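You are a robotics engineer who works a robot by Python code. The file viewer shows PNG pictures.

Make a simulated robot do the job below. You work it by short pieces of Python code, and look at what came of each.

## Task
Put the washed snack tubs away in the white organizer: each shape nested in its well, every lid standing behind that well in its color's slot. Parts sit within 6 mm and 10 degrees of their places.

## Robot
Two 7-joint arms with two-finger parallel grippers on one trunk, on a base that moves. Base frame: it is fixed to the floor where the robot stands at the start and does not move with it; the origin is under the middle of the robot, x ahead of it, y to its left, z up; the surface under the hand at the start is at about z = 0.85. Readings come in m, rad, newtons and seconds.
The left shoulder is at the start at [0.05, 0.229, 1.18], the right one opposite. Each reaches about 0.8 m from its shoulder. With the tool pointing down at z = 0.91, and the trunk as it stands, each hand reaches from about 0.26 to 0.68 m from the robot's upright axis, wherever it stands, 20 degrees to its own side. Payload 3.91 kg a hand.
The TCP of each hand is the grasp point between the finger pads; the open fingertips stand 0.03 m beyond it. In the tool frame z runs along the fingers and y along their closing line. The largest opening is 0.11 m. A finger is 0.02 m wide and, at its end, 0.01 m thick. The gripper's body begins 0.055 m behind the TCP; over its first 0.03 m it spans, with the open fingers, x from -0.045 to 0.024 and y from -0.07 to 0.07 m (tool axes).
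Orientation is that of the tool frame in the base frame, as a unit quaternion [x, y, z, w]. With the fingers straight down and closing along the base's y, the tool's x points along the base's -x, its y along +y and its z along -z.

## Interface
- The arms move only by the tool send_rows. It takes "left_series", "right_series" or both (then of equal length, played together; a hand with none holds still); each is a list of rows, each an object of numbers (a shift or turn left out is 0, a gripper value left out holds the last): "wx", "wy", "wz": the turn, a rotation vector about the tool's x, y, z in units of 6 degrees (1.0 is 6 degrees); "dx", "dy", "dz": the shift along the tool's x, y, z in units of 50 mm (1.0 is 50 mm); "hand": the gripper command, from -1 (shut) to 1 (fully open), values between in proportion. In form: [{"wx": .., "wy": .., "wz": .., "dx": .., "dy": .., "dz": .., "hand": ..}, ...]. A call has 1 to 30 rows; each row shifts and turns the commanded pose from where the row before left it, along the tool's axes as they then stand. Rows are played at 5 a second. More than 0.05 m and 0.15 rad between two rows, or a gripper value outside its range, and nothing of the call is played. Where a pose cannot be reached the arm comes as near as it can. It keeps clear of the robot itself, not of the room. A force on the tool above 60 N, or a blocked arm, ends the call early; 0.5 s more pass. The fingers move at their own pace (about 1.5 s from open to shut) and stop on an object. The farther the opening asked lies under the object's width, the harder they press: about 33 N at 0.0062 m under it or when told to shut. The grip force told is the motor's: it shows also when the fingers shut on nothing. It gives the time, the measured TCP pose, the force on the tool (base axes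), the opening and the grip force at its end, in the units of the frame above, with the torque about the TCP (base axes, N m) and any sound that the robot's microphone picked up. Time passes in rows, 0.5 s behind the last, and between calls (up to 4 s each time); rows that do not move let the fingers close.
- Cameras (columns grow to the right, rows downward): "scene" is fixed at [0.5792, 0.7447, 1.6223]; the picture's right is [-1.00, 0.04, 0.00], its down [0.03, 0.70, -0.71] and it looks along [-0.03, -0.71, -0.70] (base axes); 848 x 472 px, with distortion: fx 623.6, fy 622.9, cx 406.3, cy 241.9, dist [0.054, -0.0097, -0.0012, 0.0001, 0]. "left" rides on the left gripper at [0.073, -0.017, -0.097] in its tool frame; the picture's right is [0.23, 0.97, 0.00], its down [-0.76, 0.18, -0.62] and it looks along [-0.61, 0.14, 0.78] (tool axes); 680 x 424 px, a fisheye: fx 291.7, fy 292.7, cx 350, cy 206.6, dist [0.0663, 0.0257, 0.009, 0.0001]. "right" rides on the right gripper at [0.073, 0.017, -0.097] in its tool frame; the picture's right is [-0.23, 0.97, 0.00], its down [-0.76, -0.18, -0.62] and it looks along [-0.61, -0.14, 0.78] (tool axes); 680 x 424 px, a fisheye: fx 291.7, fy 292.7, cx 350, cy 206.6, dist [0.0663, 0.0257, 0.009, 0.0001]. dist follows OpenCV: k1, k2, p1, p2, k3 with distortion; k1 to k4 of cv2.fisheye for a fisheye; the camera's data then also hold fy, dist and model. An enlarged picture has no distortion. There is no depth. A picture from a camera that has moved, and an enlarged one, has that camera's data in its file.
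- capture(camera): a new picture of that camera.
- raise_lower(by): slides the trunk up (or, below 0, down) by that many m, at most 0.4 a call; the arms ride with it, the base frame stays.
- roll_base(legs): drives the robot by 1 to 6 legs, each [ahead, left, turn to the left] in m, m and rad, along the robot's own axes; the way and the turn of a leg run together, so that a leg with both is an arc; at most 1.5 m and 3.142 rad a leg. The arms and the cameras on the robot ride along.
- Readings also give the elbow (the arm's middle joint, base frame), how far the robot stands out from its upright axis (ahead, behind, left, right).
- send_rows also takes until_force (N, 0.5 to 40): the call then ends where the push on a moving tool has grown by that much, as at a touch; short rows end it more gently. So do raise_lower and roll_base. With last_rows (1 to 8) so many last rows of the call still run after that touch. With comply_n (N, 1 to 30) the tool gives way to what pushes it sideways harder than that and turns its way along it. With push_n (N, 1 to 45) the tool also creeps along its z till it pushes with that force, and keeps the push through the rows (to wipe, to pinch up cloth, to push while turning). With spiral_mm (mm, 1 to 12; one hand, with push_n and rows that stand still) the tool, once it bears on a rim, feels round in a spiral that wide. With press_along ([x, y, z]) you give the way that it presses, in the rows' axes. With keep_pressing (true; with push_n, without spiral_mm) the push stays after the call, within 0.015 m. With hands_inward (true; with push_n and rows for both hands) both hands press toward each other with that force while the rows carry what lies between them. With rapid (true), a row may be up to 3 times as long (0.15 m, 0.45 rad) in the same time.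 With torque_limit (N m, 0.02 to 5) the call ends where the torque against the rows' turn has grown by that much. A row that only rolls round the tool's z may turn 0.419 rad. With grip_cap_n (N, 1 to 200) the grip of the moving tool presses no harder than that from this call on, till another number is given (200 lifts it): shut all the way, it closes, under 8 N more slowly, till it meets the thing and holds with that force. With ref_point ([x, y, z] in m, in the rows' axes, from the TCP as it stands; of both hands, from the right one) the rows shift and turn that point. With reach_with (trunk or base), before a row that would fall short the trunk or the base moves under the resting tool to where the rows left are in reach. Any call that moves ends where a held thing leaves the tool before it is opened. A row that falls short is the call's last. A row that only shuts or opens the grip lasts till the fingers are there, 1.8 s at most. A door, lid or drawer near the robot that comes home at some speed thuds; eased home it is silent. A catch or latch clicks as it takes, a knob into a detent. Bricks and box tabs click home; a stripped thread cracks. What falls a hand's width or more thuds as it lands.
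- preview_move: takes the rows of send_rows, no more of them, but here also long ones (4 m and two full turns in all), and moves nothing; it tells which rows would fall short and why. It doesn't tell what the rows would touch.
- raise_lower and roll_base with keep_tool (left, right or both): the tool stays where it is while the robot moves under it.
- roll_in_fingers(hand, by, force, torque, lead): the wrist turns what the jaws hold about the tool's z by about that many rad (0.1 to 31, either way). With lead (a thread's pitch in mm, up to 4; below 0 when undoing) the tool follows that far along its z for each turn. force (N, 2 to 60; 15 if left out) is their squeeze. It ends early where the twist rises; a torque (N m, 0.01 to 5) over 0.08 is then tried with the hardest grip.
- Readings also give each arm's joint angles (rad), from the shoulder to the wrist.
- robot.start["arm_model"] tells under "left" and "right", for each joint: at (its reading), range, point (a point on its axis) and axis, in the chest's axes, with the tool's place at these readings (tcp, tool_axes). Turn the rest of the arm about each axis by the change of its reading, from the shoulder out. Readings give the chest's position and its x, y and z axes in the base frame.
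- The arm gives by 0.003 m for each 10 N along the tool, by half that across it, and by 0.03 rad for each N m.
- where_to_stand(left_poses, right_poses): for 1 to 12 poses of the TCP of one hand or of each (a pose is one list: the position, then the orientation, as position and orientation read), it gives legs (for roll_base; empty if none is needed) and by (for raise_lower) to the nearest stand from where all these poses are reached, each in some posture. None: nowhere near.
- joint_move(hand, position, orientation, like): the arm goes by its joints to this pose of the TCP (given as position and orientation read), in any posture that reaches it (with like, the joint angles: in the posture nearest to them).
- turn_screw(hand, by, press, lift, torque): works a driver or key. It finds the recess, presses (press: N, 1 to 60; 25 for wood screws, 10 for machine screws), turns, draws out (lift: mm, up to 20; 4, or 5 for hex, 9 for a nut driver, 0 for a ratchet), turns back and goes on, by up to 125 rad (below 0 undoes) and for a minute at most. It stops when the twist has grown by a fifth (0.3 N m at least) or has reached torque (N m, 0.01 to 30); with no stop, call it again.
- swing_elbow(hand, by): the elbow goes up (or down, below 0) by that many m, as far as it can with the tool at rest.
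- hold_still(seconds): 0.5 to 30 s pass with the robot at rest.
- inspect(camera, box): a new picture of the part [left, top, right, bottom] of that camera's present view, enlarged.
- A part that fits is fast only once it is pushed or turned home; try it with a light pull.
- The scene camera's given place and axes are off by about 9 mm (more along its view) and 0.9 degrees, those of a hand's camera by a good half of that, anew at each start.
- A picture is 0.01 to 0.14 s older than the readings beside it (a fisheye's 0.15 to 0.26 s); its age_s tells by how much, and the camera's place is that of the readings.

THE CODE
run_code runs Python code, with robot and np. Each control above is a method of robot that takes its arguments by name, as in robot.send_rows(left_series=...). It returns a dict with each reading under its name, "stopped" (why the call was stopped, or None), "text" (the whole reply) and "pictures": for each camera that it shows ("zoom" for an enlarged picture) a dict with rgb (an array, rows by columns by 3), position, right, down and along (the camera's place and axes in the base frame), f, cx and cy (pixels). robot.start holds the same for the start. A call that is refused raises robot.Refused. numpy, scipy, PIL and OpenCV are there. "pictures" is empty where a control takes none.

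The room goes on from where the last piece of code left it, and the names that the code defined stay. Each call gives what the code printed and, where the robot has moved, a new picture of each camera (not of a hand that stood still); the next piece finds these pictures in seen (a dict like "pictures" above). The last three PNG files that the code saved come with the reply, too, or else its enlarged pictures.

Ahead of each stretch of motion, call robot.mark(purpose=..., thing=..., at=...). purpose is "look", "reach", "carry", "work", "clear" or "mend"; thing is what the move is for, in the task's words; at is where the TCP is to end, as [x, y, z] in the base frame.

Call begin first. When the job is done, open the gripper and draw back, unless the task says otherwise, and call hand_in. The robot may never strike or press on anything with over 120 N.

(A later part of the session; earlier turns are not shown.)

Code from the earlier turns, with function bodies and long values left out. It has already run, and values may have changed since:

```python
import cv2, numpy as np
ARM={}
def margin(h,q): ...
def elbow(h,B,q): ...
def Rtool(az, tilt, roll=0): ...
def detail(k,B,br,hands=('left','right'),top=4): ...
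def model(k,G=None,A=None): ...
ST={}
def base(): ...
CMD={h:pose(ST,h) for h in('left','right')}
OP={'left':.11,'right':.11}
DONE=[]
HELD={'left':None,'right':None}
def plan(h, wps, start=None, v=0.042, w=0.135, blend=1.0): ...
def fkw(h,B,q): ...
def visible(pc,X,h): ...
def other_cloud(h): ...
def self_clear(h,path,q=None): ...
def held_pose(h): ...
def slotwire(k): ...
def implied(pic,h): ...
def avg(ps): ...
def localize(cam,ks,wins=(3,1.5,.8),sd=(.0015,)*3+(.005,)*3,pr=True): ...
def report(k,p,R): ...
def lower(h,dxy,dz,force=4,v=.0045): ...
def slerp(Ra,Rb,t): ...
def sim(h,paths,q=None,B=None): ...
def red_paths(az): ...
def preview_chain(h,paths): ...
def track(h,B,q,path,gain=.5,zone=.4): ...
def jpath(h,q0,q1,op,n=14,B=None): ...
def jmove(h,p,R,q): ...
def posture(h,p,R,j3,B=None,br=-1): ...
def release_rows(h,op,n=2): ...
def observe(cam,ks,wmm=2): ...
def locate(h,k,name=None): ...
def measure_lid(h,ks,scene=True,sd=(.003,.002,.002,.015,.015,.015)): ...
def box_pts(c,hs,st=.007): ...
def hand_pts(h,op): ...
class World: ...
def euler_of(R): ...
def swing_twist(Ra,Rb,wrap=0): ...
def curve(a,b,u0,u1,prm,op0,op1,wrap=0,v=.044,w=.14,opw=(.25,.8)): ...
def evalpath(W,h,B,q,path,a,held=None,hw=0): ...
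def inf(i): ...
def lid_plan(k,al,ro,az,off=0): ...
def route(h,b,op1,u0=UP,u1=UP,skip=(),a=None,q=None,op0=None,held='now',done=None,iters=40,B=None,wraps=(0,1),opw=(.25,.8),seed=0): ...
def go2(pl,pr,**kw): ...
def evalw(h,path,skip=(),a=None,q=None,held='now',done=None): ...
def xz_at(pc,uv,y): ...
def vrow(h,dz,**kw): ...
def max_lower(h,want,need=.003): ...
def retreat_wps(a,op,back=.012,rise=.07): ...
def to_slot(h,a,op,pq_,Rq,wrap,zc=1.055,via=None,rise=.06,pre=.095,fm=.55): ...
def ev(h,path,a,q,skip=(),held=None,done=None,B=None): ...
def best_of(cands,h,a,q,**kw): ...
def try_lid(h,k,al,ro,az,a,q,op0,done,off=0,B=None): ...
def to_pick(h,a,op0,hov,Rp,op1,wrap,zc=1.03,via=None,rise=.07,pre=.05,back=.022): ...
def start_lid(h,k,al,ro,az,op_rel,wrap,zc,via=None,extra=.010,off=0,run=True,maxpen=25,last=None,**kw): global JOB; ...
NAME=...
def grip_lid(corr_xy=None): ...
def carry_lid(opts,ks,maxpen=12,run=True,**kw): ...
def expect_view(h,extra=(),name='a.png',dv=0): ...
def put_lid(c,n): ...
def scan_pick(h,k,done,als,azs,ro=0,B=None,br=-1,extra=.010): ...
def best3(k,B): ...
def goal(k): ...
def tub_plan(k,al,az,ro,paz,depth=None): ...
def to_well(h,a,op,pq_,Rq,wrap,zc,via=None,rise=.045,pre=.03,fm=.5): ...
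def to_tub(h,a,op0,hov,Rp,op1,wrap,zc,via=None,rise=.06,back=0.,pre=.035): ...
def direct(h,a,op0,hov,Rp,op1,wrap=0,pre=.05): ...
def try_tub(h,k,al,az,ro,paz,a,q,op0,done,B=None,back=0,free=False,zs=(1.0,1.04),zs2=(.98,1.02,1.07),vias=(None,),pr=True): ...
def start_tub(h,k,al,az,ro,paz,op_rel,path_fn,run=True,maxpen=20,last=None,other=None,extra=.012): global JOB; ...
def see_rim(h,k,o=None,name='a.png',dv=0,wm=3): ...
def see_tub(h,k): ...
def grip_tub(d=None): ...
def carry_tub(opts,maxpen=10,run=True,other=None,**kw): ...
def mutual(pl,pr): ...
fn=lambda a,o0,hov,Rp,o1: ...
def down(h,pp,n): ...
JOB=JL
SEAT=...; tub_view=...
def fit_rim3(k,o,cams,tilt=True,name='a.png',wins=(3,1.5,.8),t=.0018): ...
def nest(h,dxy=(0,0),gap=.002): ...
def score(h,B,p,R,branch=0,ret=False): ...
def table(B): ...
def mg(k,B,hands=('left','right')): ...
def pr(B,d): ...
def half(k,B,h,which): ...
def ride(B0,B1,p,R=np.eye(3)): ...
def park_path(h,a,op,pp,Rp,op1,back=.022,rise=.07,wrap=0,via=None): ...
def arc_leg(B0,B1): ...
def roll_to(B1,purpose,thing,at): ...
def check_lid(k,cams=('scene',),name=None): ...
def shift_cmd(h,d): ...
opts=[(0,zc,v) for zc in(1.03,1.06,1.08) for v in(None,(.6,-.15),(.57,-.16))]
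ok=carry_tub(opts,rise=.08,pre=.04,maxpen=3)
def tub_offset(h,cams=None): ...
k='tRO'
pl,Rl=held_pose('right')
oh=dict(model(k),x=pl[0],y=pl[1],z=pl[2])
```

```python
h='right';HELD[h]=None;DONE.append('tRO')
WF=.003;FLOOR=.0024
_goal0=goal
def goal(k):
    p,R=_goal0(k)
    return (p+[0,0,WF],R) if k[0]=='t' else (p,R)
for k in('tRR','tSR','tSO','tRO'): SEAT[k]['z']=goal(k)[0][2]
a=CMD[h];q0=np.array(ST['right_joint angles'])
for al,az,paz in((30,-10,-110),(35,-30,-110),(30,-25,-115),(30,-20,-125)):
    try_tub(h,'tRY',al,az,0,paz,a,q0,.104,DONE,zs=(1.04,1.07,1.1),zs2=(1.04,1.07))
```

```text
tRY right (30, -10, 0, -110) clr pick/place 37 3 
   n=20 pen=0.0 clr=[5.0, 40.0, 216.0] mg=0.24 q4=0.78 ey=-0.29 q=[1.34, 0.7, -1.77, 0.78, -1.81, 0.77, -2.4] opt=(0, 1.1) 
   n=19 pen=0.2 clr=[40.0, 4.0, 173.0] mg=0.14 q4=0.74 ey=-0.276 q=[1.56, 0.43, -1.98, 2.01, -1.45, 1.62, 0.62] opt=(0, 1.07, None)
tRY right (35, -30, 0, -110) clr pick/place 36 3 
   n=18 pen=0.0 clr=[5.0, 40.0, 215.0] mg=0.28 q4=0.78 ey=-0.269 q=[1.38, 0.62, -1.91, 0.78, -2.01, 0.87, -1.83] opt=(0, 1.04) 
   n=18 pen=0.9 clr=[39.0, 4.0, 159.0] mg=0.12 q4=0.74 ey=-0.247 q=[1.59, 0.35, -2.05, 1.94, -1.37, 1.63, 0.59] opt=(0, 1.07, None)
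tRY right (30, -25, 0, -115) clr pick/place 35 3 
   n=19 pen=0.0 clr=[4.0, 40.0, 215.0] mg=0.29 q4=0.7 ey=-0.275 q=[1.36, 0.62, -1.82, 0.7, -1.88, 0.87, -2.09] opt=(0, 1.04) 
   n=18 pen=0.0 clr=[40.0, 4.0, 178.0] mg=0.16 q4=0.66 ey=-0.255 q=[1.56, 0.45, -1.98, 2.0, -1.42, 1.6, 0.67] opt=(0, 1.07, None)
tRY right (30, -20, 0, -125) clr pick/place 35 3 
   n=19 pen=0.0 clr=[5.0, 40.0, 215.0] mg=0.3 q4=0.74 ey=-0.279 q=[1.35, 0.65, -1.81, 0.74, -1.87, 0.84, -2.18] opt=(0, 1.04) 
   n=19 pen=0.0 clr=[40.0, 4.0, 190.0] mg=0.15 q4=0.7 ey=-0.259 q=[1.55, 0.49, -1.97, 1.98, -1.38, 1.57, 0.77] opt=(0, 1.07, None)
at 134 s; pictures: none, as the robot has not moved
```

```python
start_tub(h,'tRY',32,-20,0,-130,.103,lambda a,op0,hov,Rp,op1:to_tub(h,a,op0,hov,Rp,op1,0,1.05),last=NAME['tRO'])
for k in('lSG','lRG','lSB'):
    try:
        p1,R1=locate('right',k)
    except Exception as e: print(k,e)
fit_rim3('tRO',SEAT['tRO'],[('scene',0)],tilt=False,name='b.png')
```

```text
n=20 pen=0.0 clr=[2.0, 40.0, 215.0] mg=0.29 q4=0.79 ey=-0.28 q=[1.36, 0.67, -1.84, 0.79, -1.92, 0.81, -2.11]
   hand [2, 6, 27, 40, 40, 40, 40, 40, 40, 40, 40, 40, 40, 40, 40, 40, 40, 39, 20, 13]
preview: every row is in reach 
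t=138.7 right stopped=None p=[ 0.9338 -0.1573  0.9338] err=[-1.   1.3 -2.5] rot=[-0.05 -0.04  0.11] F=[-0.1, 0.3, -0.8] open=0.0919 grip=0.0 q=[ 1.32  0.68 -1.73  0.81 -1.99  0.84 -2.12] E=[0.5734, -0.2187, 1.2007] chest=[0.1783, 0.0973, 1.2667]
  > right joints allow a turn about the tool's z of: [5.411, -0.873]
tRY right rim d [ 0.3 -0.   0.5]  n 140 med 0.08
lSG 'NoneType' object is not subscriptable
lRG 'NoneType' object is not subscriptable
lSB fit d [-1.1  1.  -0. ] rot [-0.   0.  -0.2] n [157] med 0.1
tRO rim off [ 1.1  1.3 -0.2] rot [-0.  0.  0.] [160]
at 139 s; pictures: scene, right, a.png, b.png
```

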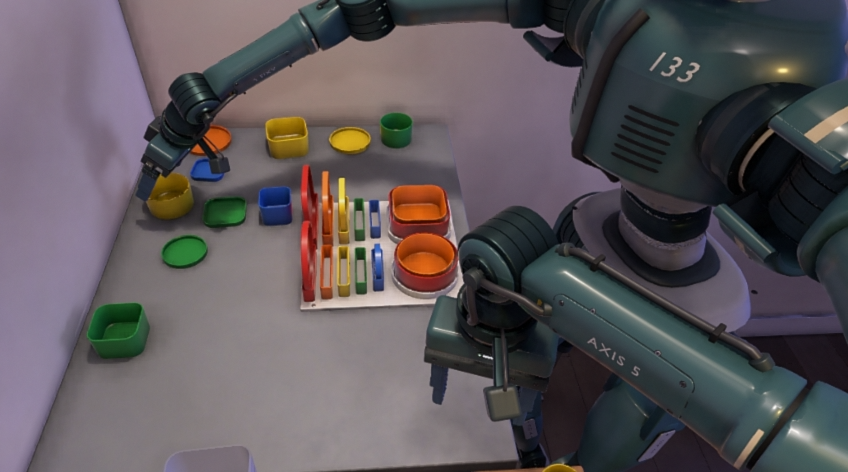

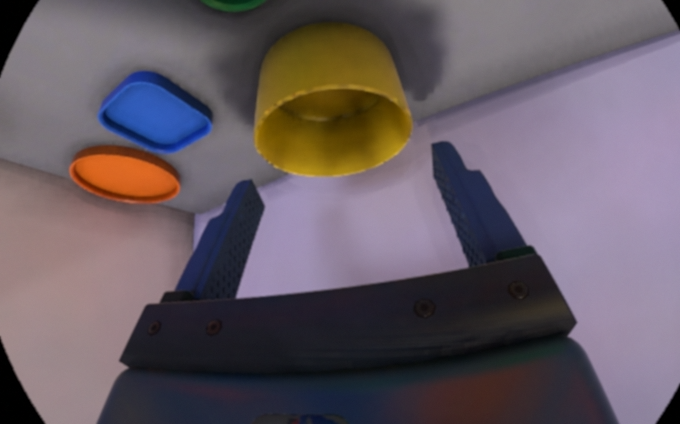

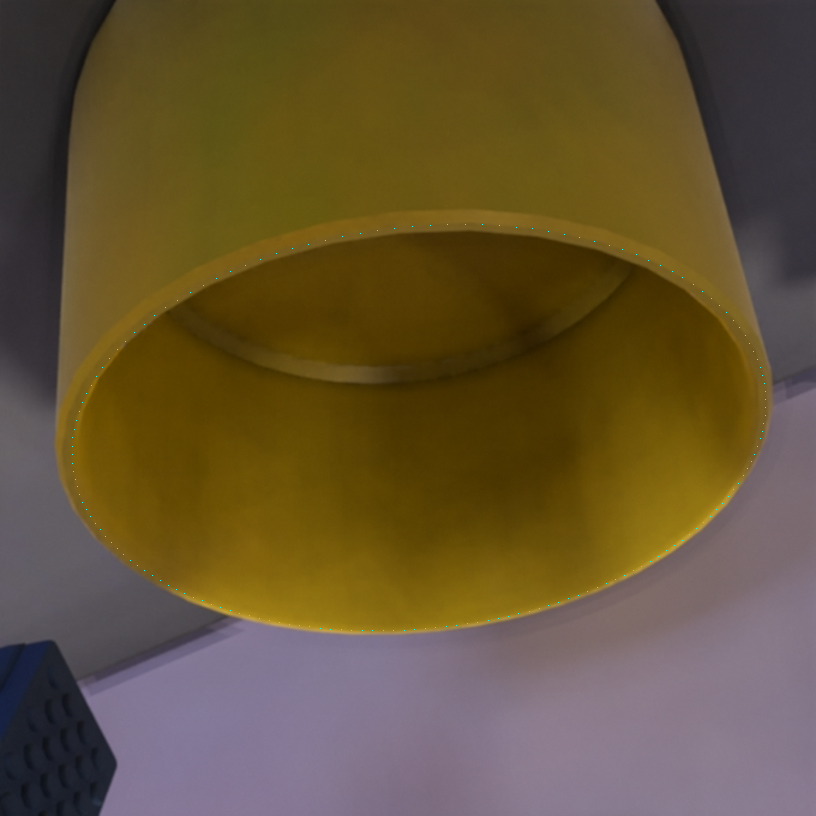

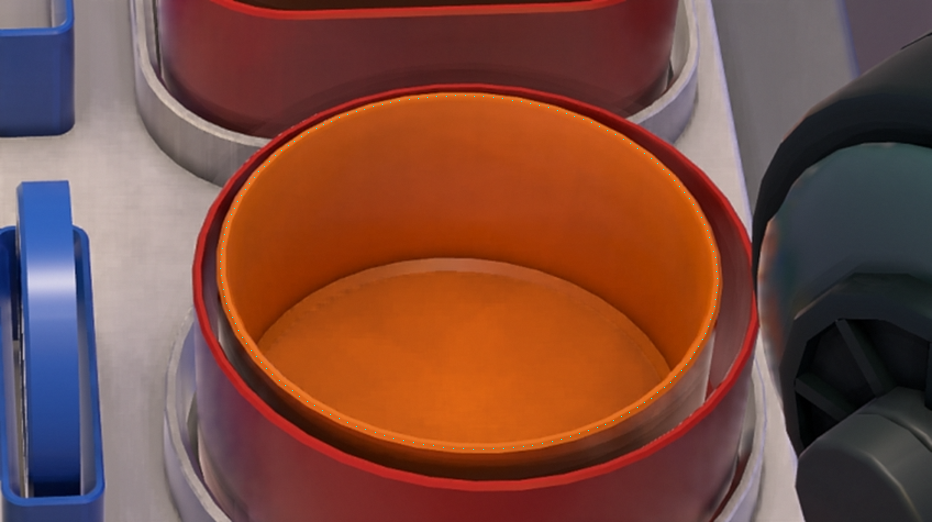

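```python
SEAT['tRO']['x']+=.0011;SEAT['tRO']['y']+=.001
ok=grip_tub(np.zeros(3));print(ok)
if ok:
    ok=carry_tub([(0,zc,v) for zc in(1.05,1.07) for v in(None,(.72,-.09))],rise=.06,pre=.045,maxpen=3)
    if ok: tub_view('right');d,a_,b_=tub_offset('right')
    k='tRY';pl,Rl=held_pose('right');fit_rim3(k,dict(model(k),x=pl[0],y=pl[1],z=pl[2]),[('scene',0)],tilt=False,name=None)
```

```text
t=140.1 right stopped=None p=[ 0.9349 -0.1558  0.9148] err=[ 0.1  2.8 -1.5] rot=[-0.05 -0.04  0.11] F=[-0.3, 0.5, 0.3] open=0.0919 grip=0.0 q=[ 1.28  0.65 -1.73  0.74 -1.98  0.8  -2.13] E=[0.5742, -0.207, 1.1888] chest=[0.1784, 0.0974, 1.2667]
  > right joints allow a turn about the tool's z of: [5.411, -0.873]
t=141.1 right stopped=None p=[ 0.9345 -0.1578  0.9144] err=[-0.3  0.8 -1.9] rot=[-0.05 -0.04  0.11] F=[-0.1, 0.3, -0.5] open=0.078 grip=33.1 q=[ 1.28  0.65 -1.73  0.74 -1.98  0.8  -2.14] E=[0.5742, -0.207, 1.1888] chest=[0.1783, 0.0973, 1.2667]
  > right joints allow a turn about the tool's z of: [5.411, -0.873]
True
n=20 pen=4.3 clr=[40.0, 4.0, 193.0] mg=0.07 q4=0.78 ey=-0.267 q=[1.53, 0.51, -1.94, 1.95, -1.34, 1.6, 0.81] opt=(0, 1.07, (0.72, -0.09))
tRY rim off [-2.   5.4  3.7] rot [ 0. -0. -0.] [88]
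at 141 s; pictures: scene, right, 527_zoom.png
```

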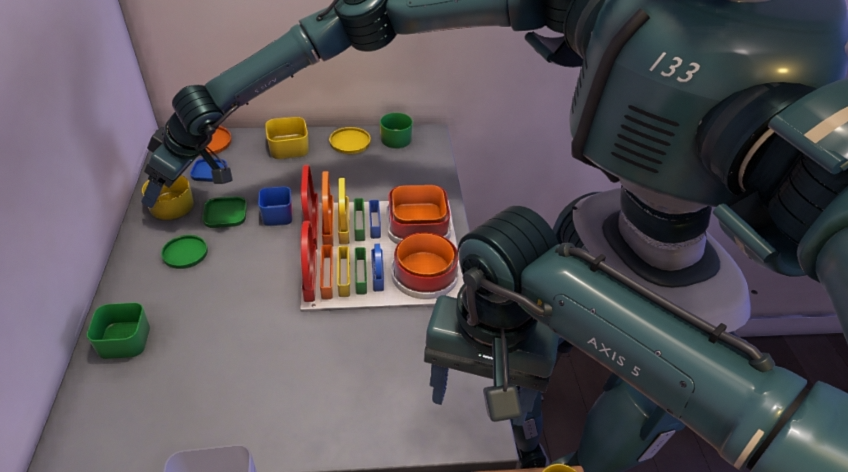

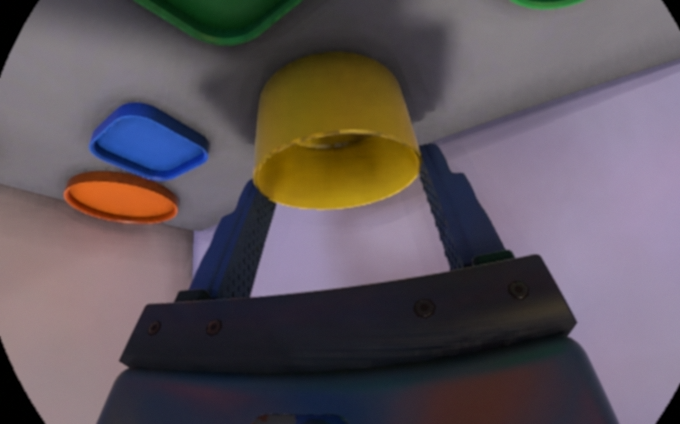

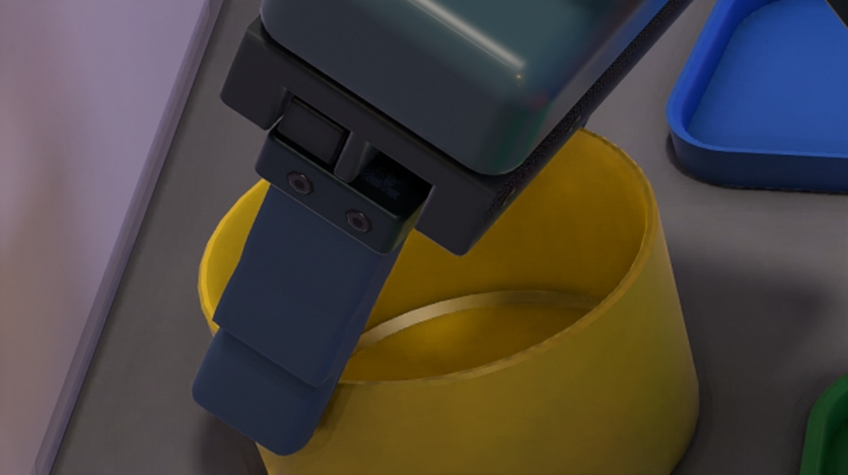

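```python
k='tRY';pl,Rl=held_pose('right');x=fit_rim3(k,dict(model(k),x=pl[0],y=pl[1],z=pl[2]),[('right',0),('scene',0)],tilt=True)
for fm in(.35,.5,.65):
  for pre in(.03,.045):
    carry_tub([(0,zc,v) for zc in(1.03,1.05,1.07) for v in(None,(.72,-.09),(.72,-.02),(.74,.04),(.7,-.14))],rise=.06,pre=pre,fm=fm,run=False)
```

```text
tRY rim off [-1.2  2.9  2.8] rot [-1.7  0.   0. ] [98, 76]
n=21 pen=3.6 clr=[40.0, 4.0, 193.0] mg=0.08 q4=0.78 ey=-0.271 q=[1.55, 0.5, -1.97, 1.95, -1.33, 1.58, 0.81] opt=(0, 1.07, None)
n=22 pen=3.5 clr=[40.0, 4.0, 193.0] mg=0.08 q4=0.78 ey=-0.259 q=[1.57, 0.49, -1.99, 1.95, -1.32, 1.56, 0.8] opt=(0, 1.07, (0.72, -0.02))
n=20 pen=4.2 clr=[40.0, 4.0, 193.0] mg=0.07 q4=0.78 ey=-0.25 q=[1.53, 0.51, -1.95, 1.95, -1.34, 1.59, 0.81] opt=(0, 1.07, (0.72, -0.02))
n=20 pen=4.3 clr=[40.0, 4.0, 193.0] mg=0.07 q4=0.78 ey=-0.267 q=[1.53, 0.51, -1.94, 1.95, -1.34, 1.6, 0.81] opt=(0, 1.07, (0.72, -0.09))
n=21 pen=4.4 clr=[40.0, 4.0, 193.0] mg=0.07 q4=0.78 ey=-0.251 q=[1.53, 0.51, -1.95, 1.95, -1.34, 1.6, 0.81] opt=(0, 1.07, None)
n=21 pen=4.6 clr=[40.0, 4.0, 193.0] mg=0.06 q4=0.78 ey=-0.251 q=[1.53, 0.51, -1.95, 1.95, -1.34, 1.59, 0.81] opt=(0, 1.07, None)
at 141 s; pictures: a.png
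```

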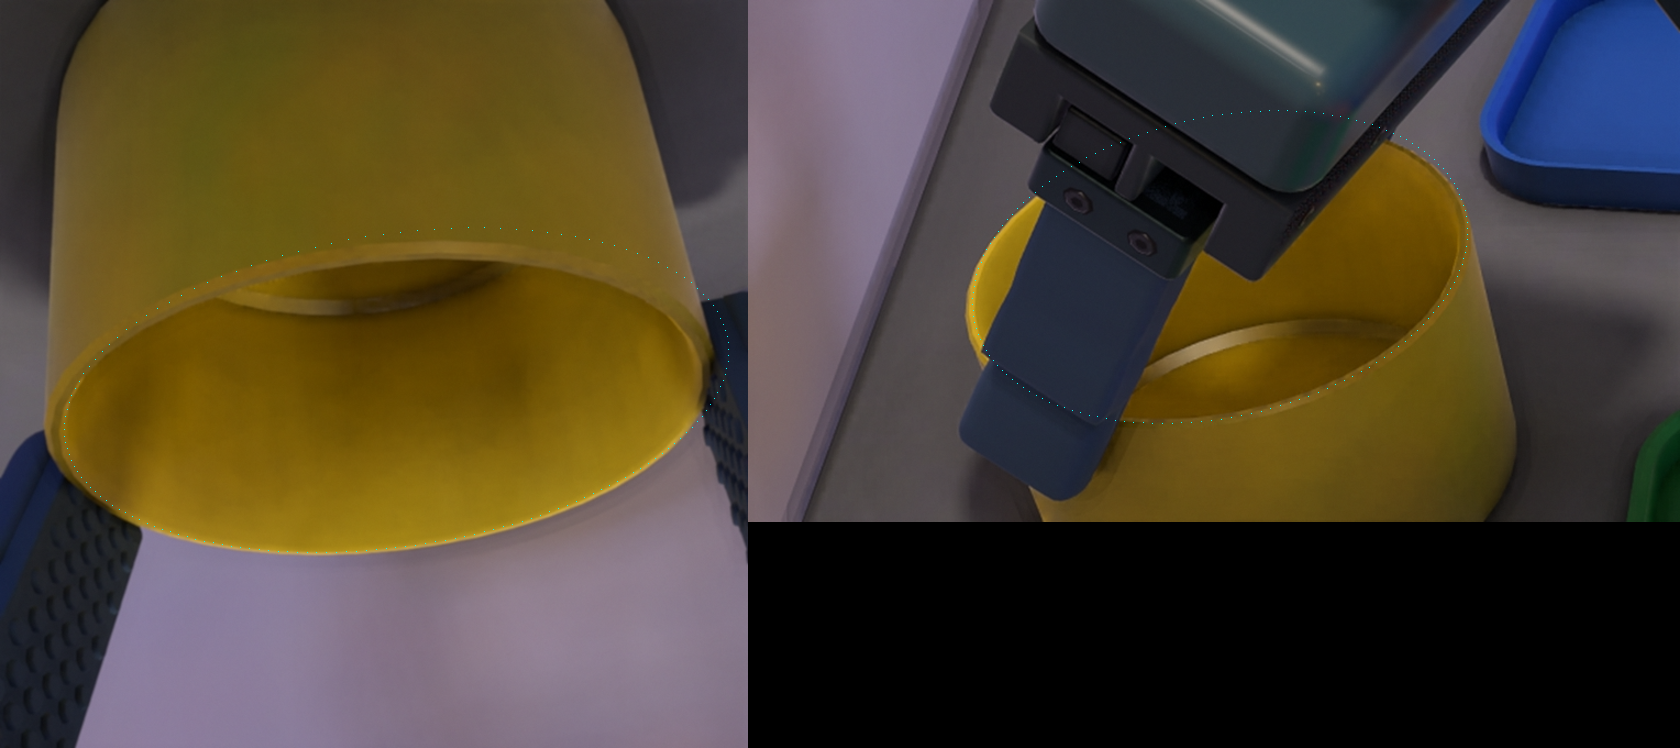

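```python
for paz in(-70,-90,-110,-150,-170):
    JOB['Rq']=Rtool(paz,32,0);print(paz,end=' ');carry_tub([(0,zc,v) for zc in(1.05,1.07) for v in(None,(.72,-.02))],rise=.06,pre=.035,fm=.4,run=False)
```

```text
-70 n=19 pen=1.9 clr=[40.0, 4.0, 165.0] mg=0.1 q4=0.78 ey=-0.271 q=[1.59, 0.3, -2.05, 2.17, -1.69, 1.71, 0.26] opt=(0, 1.07, (0.72, -0.02))
-90 n=18 pen=3.1 clr=[37.0, 4.0, 157.0] mg=0.08 q4=0.78 ey=-0.28 q=[1.56, 0.35, -2.0, 2.07, -1.55, 1.7, 0.44] opt=(0, 1.07, None)
-110 n=19 pen=3.5 clr=[40.0, 4.0, 168.0] mg=0.08 q4=0.78 ey=-0.273 q=[1.55, 0.42, -1.98, 2.0, -1.43, 1.65, 0.63] opt=(0, 1.07, None)
-150 n=23 pen=4.3 clr=[40.0, 4.0, 230.0] mg=0.08 q4=0.78 ey=-0.262 q=[1.56, 0.6, -1.98, 1.95, -1.24, 1.46, 1.01] opt=(0, 1.07, None)
-170 n=25 pen=4.7 clr=[40.0, 4.0, 267.0] mg=0.07 q4=0.78 ey=-0.257 q=[1.57, 0.71, -2.0, 1.97, -1.18, 1.33, 1.22] opt=(0, 1.07, None)
at 141 s; pictures: none, as the robot has not moved
```

```python
h='right';Rq=Rtool(-100,32,0);_,tp,tR,_=HELD[h];pq_=goal('tRY')[0]+[0,0,JOB['up']]-Rq@tp
path=to_well(h,CMD[h],OP[h],pq_,Rq,0,1.07,None,rise=.06,pre=.035,fm=.4)
for (p,R,o),(q,e) in zip(path,track(h,base(),np.array(ST[h+'_joint angles']),path)): print(p.round(3),q.round(2),round(margin(h,q),2),elbow(h,base(),q).round(3))
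print(ARM['right']['rng'])
```

```text
[ 0.935 -0.159  0.924] [ 1.3   0.67 -1.73  0.78 -1.99  0.82 -2.13] 0.74 [ 0.574 -0.211  1.195]
[ 0.935 -0.158  0.947] [ 1.35  0.7  -1.73  0.84 -2.    0.87 -2.12] 0.81 [ 0.573 -0.221  1.208]
[ 0.927 -0.155  0.977] [ 1.41  0.76 -1.74  0.97 -2.02  0.95 -2.05] 0.83 [ 0.57  -0.236  1.225]
[ 0.906 -0.146  1.006] [ 1.48  0.82 -1.75  1.15 -2.07  1.07 -1.91] 0.79 [ 0.564 -0.253  1.242]
[ 0.88  -0.134  1.033] [ 1.54  0.87 -1.75  1.32 -2.1   1.2  -1.77] 0.76 [ 0.558 -0.266  1.255]
[ 0.85  -0.12   1.052] [ 1.58  0.9  -1.75  1.47 -2.12  1.34 -1.62] 0.67 [ 0.553 -0.274  1.264]
[ 0.816 -0.105  1.06 ] [ 1.6   0.91 -1.75  1.6  -2.12  1.46 -1.45] 0.55 [ 0.551 -0.276  1.268]
[ 0.779 -0.088  1.064] [ 1.6   0.91 -1.74  1.73 -2.11  1.58 -1.26] 0.42 [ 0.552 -0.275  1.27 ]
[ 0.743 -0.072  1.067] [ 1.61  0.89 -1.74  1.83 -2.08  1.69 -1.08] 0.31 [ 0.556 -0.269  1.271]
[ 0.708 -0.056  1.069] [ 1.62  0.85 -1.75  1.91 -2.01  1.79 -0.88] 0.21 [ 0.562 -0.259  1.273]
[ 0.673 -0.04   1.068] [ 1.62  0.79 -1.76  1.97 -1.93  1.87 -0.65] 0.14 [ 0.569 -0.244  1.275]
[ 0.639 -0.025  1.066] [ 1.63  0.73 -1.78  2.01 -1.82  1.92 -0.42] 0.09 [ 0.577 -0.226  1.278]
[ 0.605 -0.009  1.064] [ 1.65  0.66 -1.8   2.04 -1.7   1.93 -0.18] 0.07 [ 0.584 -0.207  1.281]
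[0.572 0.006 1.058] [ 1.65  0.59 -1.82  2.06 -1.58  1.91  0.05] 0.09 [ 0.59  -0.186  1.283]
[0.54  0.021 1.044] [ 1.64  0.52 -1.86  2.07 -1.5   1.86  0.26] 0.15 [ 0.595 -0.164  1.28 ]
[0.51  0.034 1.024] [ 1.61  0.45 -1.89  2.07 -1.45  1.79  0.44] 0.21 [ 0.598 -0.144  1.272]
[0.495 0.041 1.003] [ 1.58  0.41 -1.94  2.06 -1.45  1.73  0.53] 0.28 [ 0.599 -0.13   1.262]
[0.492 0.042 0.986] [ 1.56  0.39 -1.97  2.04 -1.48  1.69  0.53] 0.31 [ 0.6   -0.125  1.256]
[0.492 0.042 0.98 ] [ 1.56  0.38 -1.99  2.03 -1.49  1.67  0.53] 0.33 [ 0.6   -0.122  1.255]
[[-1.1519  2.9671]
 [-0.4014  2.5656]
 [-2.5656  2.5656]
 [ 0.0349  2.5133]
 [-2.8623  2.8623]
 [-2.0071  2.0071]
 [-3.002   3.002 ]]
at 141 s; pictures: none, as the robot has not moved
```

```python
JOB['Rq']=Rtool(-100,32,0)
ok=carry_tub([(0,1.058,None)],rise=.06,pre=.03,fm=.4,maxpen=25)
if ok:
    tub_view('right');k='tRY';pl,Rl=held_pose('right');fit_rim3(k,dict(model(k),x=pl[0],y=pl[1],z=pl[2]),[('scene',0)],tilt=False,name=None)
```

```text
n=18 pen=3.1 clr=[38.0, 4.0, 160.0] mg=0.08 q4=0.78 ey=-0.275 q=[1.54, 0.39, -1.97, 2.03, -1.5, 1.7, 0.53] opt=(0, 1.058, None)
preview: every row is in reach 
t=145.0 right stopped=None p=[0.4908 0.0407 0.9798] err=[-1.6 -1.2 -0.6] rot=[-0.02  0.49  0.24] F=[0.8, 1.5, 0.0] open=0.078 grip=33.4 q=[ 1.59  0.37 -2.03  2.03 -1.46  1.64  0.52] E=[0.5985, -0.1188, 1.2613] chest=[0.1787, 0.0975, 1.2681]
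  > right joints allow a turn about the tool's z of: [2.443, -3.491]
tRY rim off [-1.  -2.   0.5] rot [ 0.  0. -0.] [72]
at 145 s; pictures: scene, right, a.png
```

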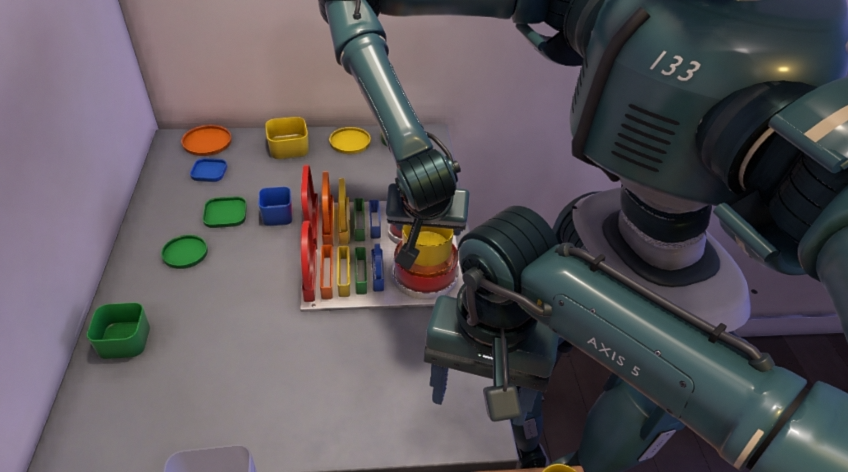

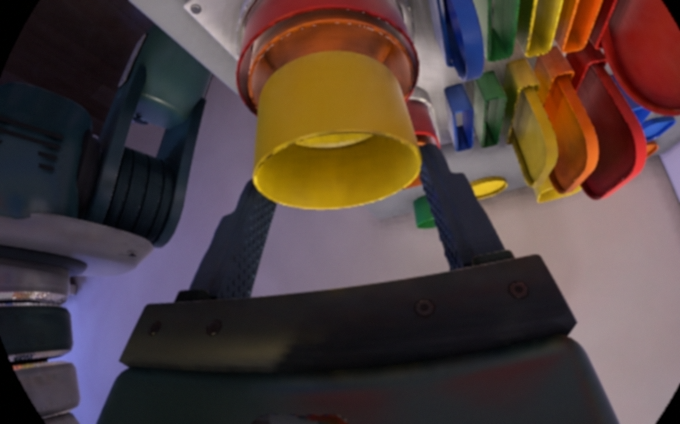

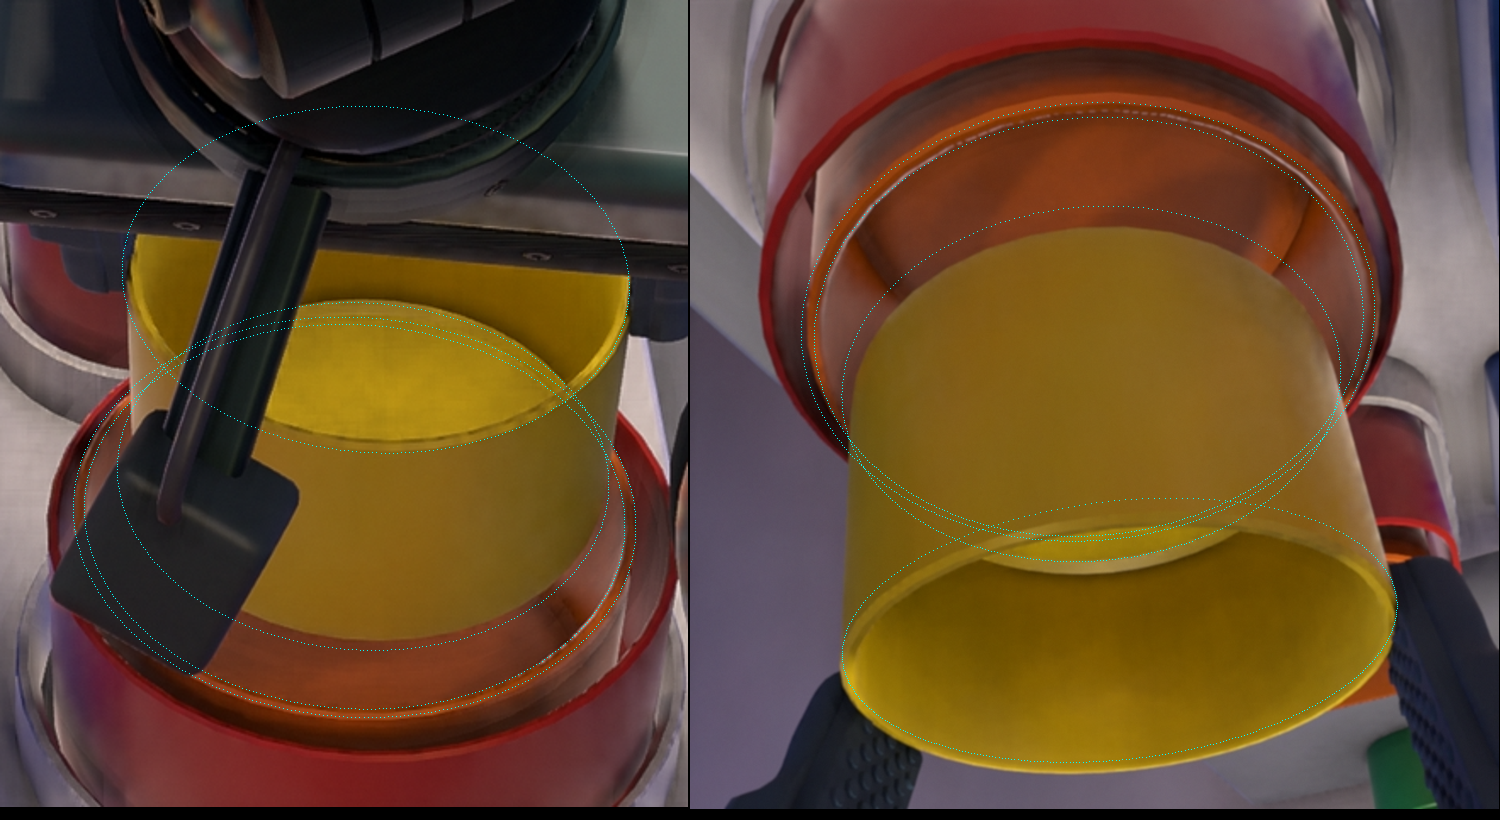

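```python
shift_cmd('right',[-1.0,-1.0,-.6]);r=nest('right',(.0014,.0014));tub_view('right')
# plan the wrist flip toward the orange round lid
Bn=base()
for k in('lRO','lRY','lSG','lSB','lRG'): detail(k,Bn,{'left':-1,'right':-1},('right',),4)
```

```text
lower 0.0413
t=147.2 right stopped=None p=[0.4919 0.0421 0.9378] err=[-0.9 -0.2 -0.7] rot=[-0.13  0.07  0.19] F=[-0.3, 0.2, 0.1] open=0.078 grip=32.7 q=[ 1.51  0.34 -2.09  1.96 -1.56  1.59  0.52] E=[0.5963, -0.1089, 1.2369] chest=[0.1788, 0.0975, 1.2681]
  > right joints allow a turn about the tool's z of: [2.443, -3.491]
lRO right (45, 0, -30, 0) m 0.40/0.37 clr fin1 16/fin1 8 turn 158 [ 1.2  0.9 -2.1  0.8  0.9 -0.4  1.5] [ 1.3  0.7 -2.2  2.1  0.2 -1.5 -1. ] [ 0.54 -0.28  1.19] [ 0.57 -0.21  1.2 ]
lRO right (45, 180, -30, 0) m 0.40/0.37 clr fin-1 16/fin-1 8 turn 158 [ 1.2  0.9 -2.1  0.8  0.9 -0.4 -1.7] [ 1.3  0.7 -2.2  2.1  0.2 -1.5  2.2] [ 0.54 -0.28  1.19] [ 0.57 -0.21  1.2 ]
lRO right (50, 0, -30, 0) m 0.46/0.37 clr cam 14/fin1 7 turn 158 [ 1.2  0.9 -2.1  0.8  0.6 -0.5  1.8] [ 1.4  0.7 -2.2  2.1  0.4 -1.4 -1. ] [ 0.54 -0.28  1.19] [ 0.58 -0.22  1.22]
lRO right (50, 180, -30, 0) m 0.46/0.37 clr fin-1 14/fin-1 7 turn 158 [ 1.2  0.9 -2.1  0.8  0.6 -0.5 -1.4] [ 1.4  0.7 -2.2  2.1  0.4 -1.4  2.1] [ 0.54 -0.28  1.19] [ 0.58 -0.22  1.22]
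lRY right (50, 180, -135, 0) m 0.38/0.32 clr fin1 16/cam 15 turn 98 [ 1.3  1.  -2.2  1.2  1.5 -1.6 -0.3] [ 1.4  0.7 -2.2  2.2  0.3 -1.5  2.2] [ 0.53 -0.3   1.21] [ 0.58 -0.21  1.2 ]
lRY right (50, 180, -120, 0) m 0.38/0.32 clr tip1 13/cam 15 turn 104 [ 1.3  1.1 -2.2  1.4  1.3 -1.6 -0.3] [ 1.4  0.7 -2.2  2.2  0.3 -1.5  2.2] [ 0.52 -0.32  1.22] [ 0.58 -0.21  1.2 ]
lRY right (50, 180, -105, 0) m 0.29/0.32 clr tip1 5/cam 15 turn 111 [ 1.3  1.1 -2.2  1.5  1.1 -1.6 -0.3] [ 1.4  0.7 -2.2  2.2  0.3 -1.5  2.2] [ 0.5  -0.33  1.22] [ 0.58 -0.21  1.2 ]
lRY right (50, 0, -120, 0) m 0.23/0.32 clr tip-1 13/fin1 18 turn 104 [ 0.9  1.1 -1.5  1.4  1.  -1.8  2.8] [ 1.4  0.7 -2.2  2.2  0.3 -1.5 -1. ] [ 0.48 -0.33  1.17] [ 0.58 -0.21  1.2 ]
lSG right (35, 0, -86, 0) m 0.20/0.20 clr fin-1 9/rail 10 turn 122 [ 1.4  0.3 -2.4  0.5  1.6 -1.3  2.2] [ 1.1  1.1 -2.3  2.3 -0.4 -1.5 -0.9] [ 0.59 -0.1   1.19] [ 0.5  -0.33  1.19]
lSG right (40, 0, -86, 0) m 0.09/0.16 clr fin-1 9/fin1 17 turn 122 [ 1.3  0.2 -2.4  0.4  1.7 -1.3  2.2] [ 1.2  1.1 -2.3  2.3 -0.3 -1.5 -1. ] [ 0.59 -0.08  1.18] [ 0.5  -0.33  1.2 ]
lSB right (50, 0, -7, 0) m 0.45/0.07 clr cam 13/fin-1 5 turn 175 [ 1.2  1.  -2.   1.2  0.2 -0.4  1.9] [ 1.3  1.1 -2.4  2.4 -0.1 -1.4 -1. ] [ 0.52 -0.31  1.2 ] [ 0.5  -0.33  1.22]
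lSB right (50, 180, -7, 0) m 0.45/0.07 clr fin1 16/fin1 5 turn 175 [ 1.2  1.  -2.   1.2  0.2 -0.4 -1.3] [ 1.3  1.1 -2.4  2.4 -0.1 -1.4  2.1] [ 0.52 -0.31  1.2 ] [ 0.5  -0.33  1.22]
lRG right (50, 180, 60, 0) m 0.28/0.26 clr fin-1 17/fin-1 14 turn 139 [ 1.   0.7 -1.4  0.6  2.5 -0.7  1.6] [ 1.4  0.6 -2.3  2.3  0.3 -1.5  2.3] [ 0.55 -0.22  1.14] [ 0.58 -0.19  1.21]
lRG right (50, 0, -45, 0) m 0.32/0.26 clr cam 13/fin1 14 turn 148 [ 1.3  0.2 -2.2  0.7  1.  -1.1  2.1] [ 1.4  0.6 -2.3  2.3  0.3 -1.5 -0.9] [ 0.58 -0.07  1.17] [ 0.58 -0.19  1.21]
lRG right (50, 180, -45, 0) m 0.32/0.26 clr fin-1 16/fin-1 14 turn 148 [ 1.3  0.2 -2.2  0.7  1.  -1.1 -1.1] [ 1.4  0.6 -2.3  2.3  0.3 -1.5  2.3] [ 0.58 -0.07  1.17] [ 0.58 -0.19  1.21]
lRG right (50, 180, 45, 0) m 0.60/0.26 clr fin1 16/fin-1 14 turn 149 [ 1.   0.8 -1.5  1.   2.2 -0.3  2.2] [ 1.4  0.6 -2.3  2.3  0.3 -1.5  2.3] [ 0.54 -0.25  1.14] [ 0.58 -0.19  1.21]
at 147 s; pictures: scene, right, a.png
```

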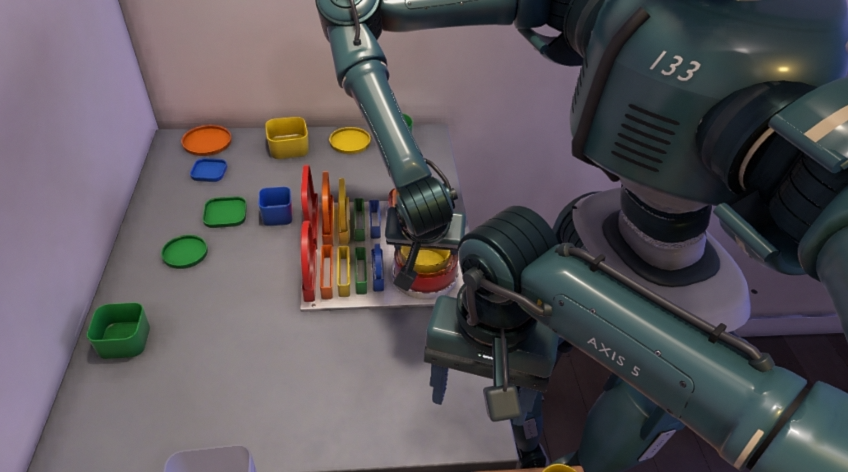

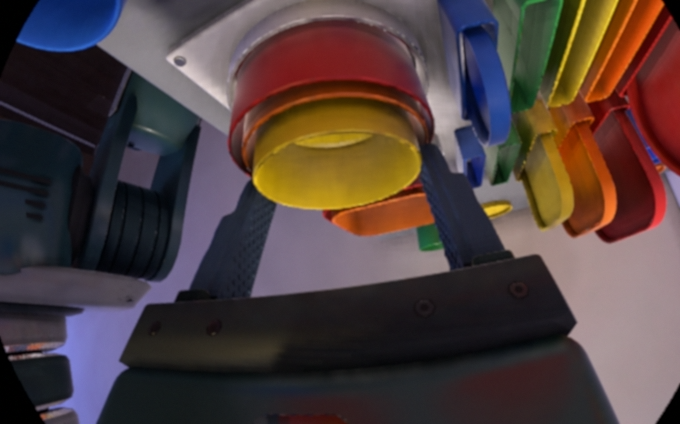

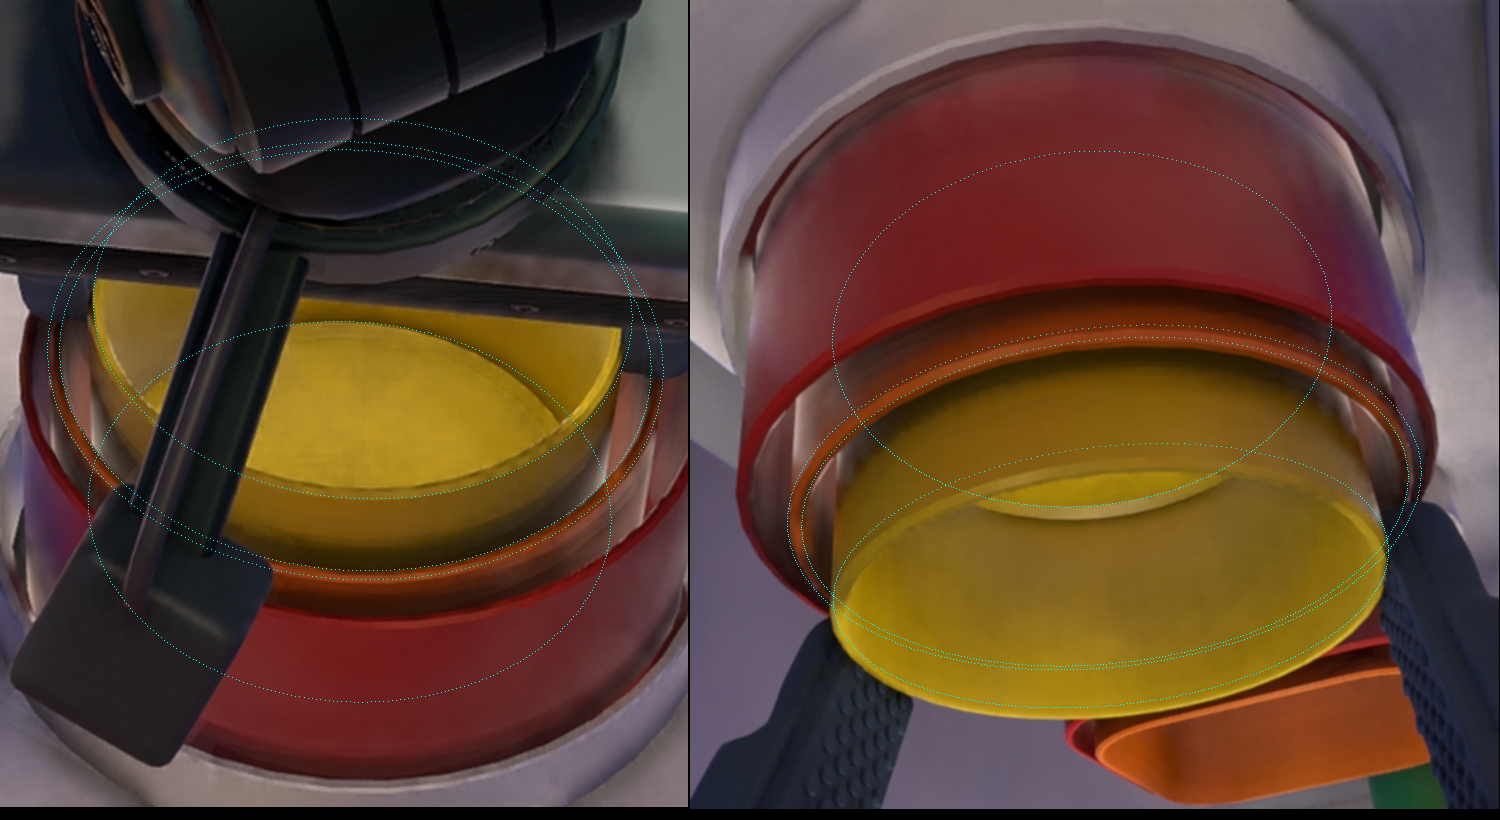

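```python
h='right';Bn=base();q0=np.array(ST['right_joint angles']);a=CMD[h];dn=DONE+['tRY'];HELD[h]=None
def seg_dev(path,a,b):
    P=np.array([x[0] for x in path]);u=(b-a)/np.linalg.norm(b-a);t=np.clip((P-a)@u,0,np.linalg.norm(b-a));return np.linalg.norm(P-a-np.outer(t,u),axis=1).max(),P[:,2].min(),P[:,2].max(),np.linalg.norm(np.diff(np.r_[[a],P],axis=0),axis=1).sum()
def jeval(h,q0,q1,op,done,B=None,n=24):
    B=B or base();W=World(h,[],done);path=jpath(h,q0,q1,op,n,B);cl=[];ey=9
    for t,(p,R,_) in zip(np.arange(1,n+1)/n,path):
        E=elbow(h,B,q0+(q1-q0)*t);ey=min(ey,E[1]);cl.append(W.clr(p,R,op,E))
    cl=np.array(cl)*1000;print('  jmove clr',cl[:,0].astype(int).tolist(),'other',int(cl[:,2].min()),'ey',round(ey,3),'dev,zmin,zmax,len',np.round(seg_dev(path,fkw(h,B,q0)[0],path[-1][0]),3));return path
for ro in(180,0):
    pp,Rp,tp,tR,pq_,Rq=lid_plan('lRO',47,ro,-28);S2=pp+[0,0,.07];qt=posture(h,S2,Rp,-1.95);print(ro,'qt',qt.round(2))
    for S1,R1 in(((.50,.035,1.0),a[1]),((.55,.01,1.04),a[1]),((.58,-.02,1.05),Rtool(-90,15,0))):
        p1=release_rows(h,.095)+park_path(h,a,.095,S1,R1,.108,back=0,rise=.04);pen,i=ev(h,p1,a,q0,done=dn);print(S1,inf(i));jp=jeval(h,i['q'],qt,.108,dn)
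    print(np.array([x[0] for x in jp[::3]]).round(3))
```

```text
180 qt [ 1.36  1.08 -1.96  1.03  0.8  -0.58 -1.72]
(0.5, 0.035, 1.0) n=5 pen=0.0 clr=[3.0, 40.0, 162.0] mg=0.36 q4=1.96 ey=-0.129 q=[1.65, 0.4, -2.02, 2.06, -1.43, 1.65, 0.5]
  jmove clr [37, 33, 25, 23, 26, 38, 40, 40, 40, 40, 40, 40, 40, 40, 40, 40, 40, 40, 40, 40, 40, 40, 40, 18] other 175 ey -0.319 dev,zmin,zmax,len [0.261 0.948 1.013 0.936]
(0.55, 0.01, 1.04) n=7 pen=0.0 clr=[3.0, 40.0, 163.0] mg=0.31 q4=1.96 ey=-0.166 q=[1.79, 0.52, -2.04, 2.02, -1.38, 1.7, 0.31]
  jmove clr [40, 40, 40, 40, 40, 40, 40, 40, 40, 40, 40, 40, 40, 40, 40, 40, 40, 40, 40, 40, 40, 40, 40, 18] other 211 ey -0.319 dev,zmin,zmax,len [0.248 0.948 1.043 0.892]
(0.58, -0.02, 1.05) n=8 pen=0.1 clr=[3.0, 40.0, 164.0] mg=0.35 q4=1.96 ey=-0.26 q=[1.81, 0.84, -1.97, 2.16, -1.56, 1.56, -0.01]
  jmove clr [40, 40, 40, 40, 40, 40, 38, 40, 40, 40, 40, 40, 40, 40, 40, 40, 40, 40, 40, 40, 40, 40, 40, 18] other 260 ey -0.319 dev,zmin,zmax,len [0.222 0.948 1.06  0.801]
[[ 0.573 -0.007  1.042]
 [ 0.572  0.04   1.035]
 [ 0.609  0.083  1.045]
 [ 0.686  0.098  1.057]
 [ 0.784  0.067  1.058]
 [ 0.874 -0.015  1.043]
 [ 0.927 -0.136  1.012]
 [ 0.927 -0.271  0.973]]
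0 qt [ 1.36  1.08 -1.96  1.03  0.8  -0.58  1.42]
(0.5, 0.035, 1.0) n=5 pen=0.0 clr=[3.0, 40.0, 162.0] mg=0.36 q4=1.96 ey=-0.129 q=[1.65, 0.4, -2.02, 2.06, -1.43, 1.65, 0.5]
  jmove clr [40, 40, 35, 33, 29, 32, 40, 40, 39, 30, 29, 35, 37, 38, 40, 40, 40, 40, 40, 40, 40, 40, 40, 18] other 170 ey -0.319 dev,zmin,zmax,len [0.261 0.948 1.013 0.936]
(0.55, 0.01, 1.04) n=7 pen=0.0 clr=[3.0, 40.0, 163.0] mg=0.31 q4=1.96 ey=-0.166 q=[1.79, 0.52, -2.04, 2.02, -1.38, 1.7, 0.31]
  jmove clr [40, 40, 40, 40, 40, 40, 40, 40, 40, 40, 40, 40, 40, 40, 40, 40, 40, 40, 33, 35, 40, 40, 40, 18] other 199 ey -0.319 dev,zmin,zmax,len [0.248 0.948 1.043 0.893]
(0.58, -0.02, 1.05) n=8 pen=0.1 clr=[3.0, 40.0, 164.0] mg=0.35 q4=1.96 ey=-0.26 q=[1.81, 0.84, -1.97, 2.16, -1.56, 1.56, -0.01]
  jmove clr [40, 40, 40, 40, 40, 40, 40, 35, 31, 34, 37, 40, 40, 40, 40, 40, 40, 40, 36, 38, 40, 40, 40, 18] other 246 ey -0.319 dev,zmin,zmax,len [0.222 0.948 1.06  0.801]
[[ 0.573 -0.007  1.042]
 [ 0.572  0.04   1.035]
 [ 0.609  0.083  1.045]
 [ 0.686  0.098  1.057]
 [ 0.784  0.067  1.058]
 [ 0.874 -0.015  1.043]
 [ 0.927 -0.137  1.012]
 [ 0.927 -0.271  0.973]]
at 147 s; pictures: none, as the robot has not moved
```

```python
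pp,Rp,tp,tR,pq_,Rq=lid_plan('lRO',47,180,-28);S2=pp+[0,0,.06];qt=posture(h,S2,Rp,-1.9);print(S2,qt.round(2))
def stage_path(h,a,op0,S1,R1,op1,via,wrap=0,rise=.06):
    f=swing_twist(a[1],R1,wrap);sv=OP[h];OP[h]=op0
    path=plan(h,[(a[0]+[0,0,.018],a[1],.6,op0),(a[0]+[0,0,rise],f(.03),.9,op0),(np.array(via),f(.45),1,(op0+op1)/2),(np.array(S1),R1,1,op1)],start=a);OP[h]=sv;return path
best_=[]
for S1 in((.80,-.24,1.03),(.84,-.27,1.02),(.86,-.30,1.0)):
  for az,tl in((-10,55),(0,60),(5,50),(10,60),(-10,45)):
    for ro in(120,150,180):
        R1=Rtool(az,tl,ro);p1=release_rows(h,.095)+stage_path(h,a,.095,S1,R1,.108,(.63,-.08,1.05));pen,i=ev(h,p1,a,q0,done=dn)
        jp=jpath(h,i['q'],qt,.108,16);d=seg_dev(jp,np.array(S1),S2);best_.append((pen+len(p1)*.4+d[3]*25+np.abs(qt-i['q']).max()*2,S1,(az,tl,ro),i,d))
best_.sort(key=lambda x:x[0])
for b in best_[:6]: print(round(b[0],1),b[1],b[2],inf(b[3]),np.round(b[4],3));jeval(h,b[3]['q'],qt,.108,dn,n=12)
```

```text
[ 0.8973 -0.3538  0.9385] [ 1.31  1.06 -1.91  1.    0.78 -0.57 -1.72]
295.8 (0.86, -0.3, 1.0) (-10, 45, 120) n=18 pen=275.2 clr=[3.0, 40.0, 161.0] mg=0.29 q4=1.43 ey=-0.369 q=[1.69, 1.28, -2.17, 1.43, -2.27, 0.55, 0.11] [0.086 0.938 1.019 0.29 ]
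  jmove clr [17, 20, 24, 27, 31, 35, 39, 40, 40, 40, 27, 17] other 601 ey -0.357 dev,zmin,zmax,len [0.086 0.938 1.019 0.289]
297.7 (0.84, -0.27, 1.02) (-10, 45, 120) n=17 pen=276.3 clr=[3.0, 40.0, 161.0] mg=0.29 q4=1.6 ey=-0.371 q=[1.76, 1.32, -2.17, 1.6, -2.35, 0.68, 0.19] [0.091 0.938 1.025 0.334]
  jmove clr [9, 13, 17, 22, 26, 30, 35, 39, 40, 40, 33, 17] other 591 ey -0.365 dev,zmin,zmax,len [0.091 0.938 1.025 0.333]
306.2 (0.84, -0.27, 1.02) (-10, 45, 150) n=17 pen=284.8 clr=[3.0, 40.0, 161.0] mg=0.29 q4=1.6 ey=-0.372 q=[1.76, 1.33, -2.16, 1.6, -2.35, 0.68, 0.71] [0.091 0.938 1.025 0.334]
  jmove clr [9, 13, 17, 21, 26, 30, 34, 39, 40, 40, 33, 17] other 591 ey -0.365 dev,zmin,zmax,len [0.091 0.938 1.025 0.333]
312.2 (0.86, -0.3, 1.0) (-10, 45, 150) n=18 pen=291.7 clr=[3.0, 40.0, 161.0] mg=0.29 q4=1.43 ey=-0.37 q=[1.69, 1.28, -2.17, 1.43, -2.27, 0.55, 0.63] [0.086 0.938 1.019 0.29 ]
  jmove clr [17, 20, 24, 27, 31, 35, 39, 40, 40, 40, 27, 17] other 601 ey -0.357 dev,zmin,zmax,len [0.086 0.938 1.019 0.289]
331.1 (0.86, -0.3, 1.0) (-10, 45, 180) n=20 pen=309.7 clr=[3.0, 40.0, 161.0] mg=0.29 q4=1.43 ey=-0.37 q=[1.67, 1.28, -2.15, 1.43, -2.27, 0.55, 1.15] [0.086 0.938 1.018 0.29 ]
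  jmove clr [16, 20, 23, 27, 31, 34, 38, 40, 39, 40, 27, 17] other 601 ey -0.357 dev,zmin,zmax,len [0.086 0.938 1.019 0.289]
351.6 (0.84, -0.27, 1.02) (-10, 45, 180) n=20 pen=329.0 clr=[2.0, 40.0, 161.0] mg=0.29 q4=1.6 ey=-0.372 q=[1.74, 1.33, -2.14, 1.6, -2.35, 0.68, 1.22] [0.09  0.938 1.024 0.334]
  jmove clr [8, 13, 17, 21, 26, 30, 34, 39, 40, 40, 34, 17] other 591 ey -0.365 dev,zmin,zmax,len [0.091 0.938 1.024 0.333]
at 147 s; pictures: none, as the robot has not moved
```

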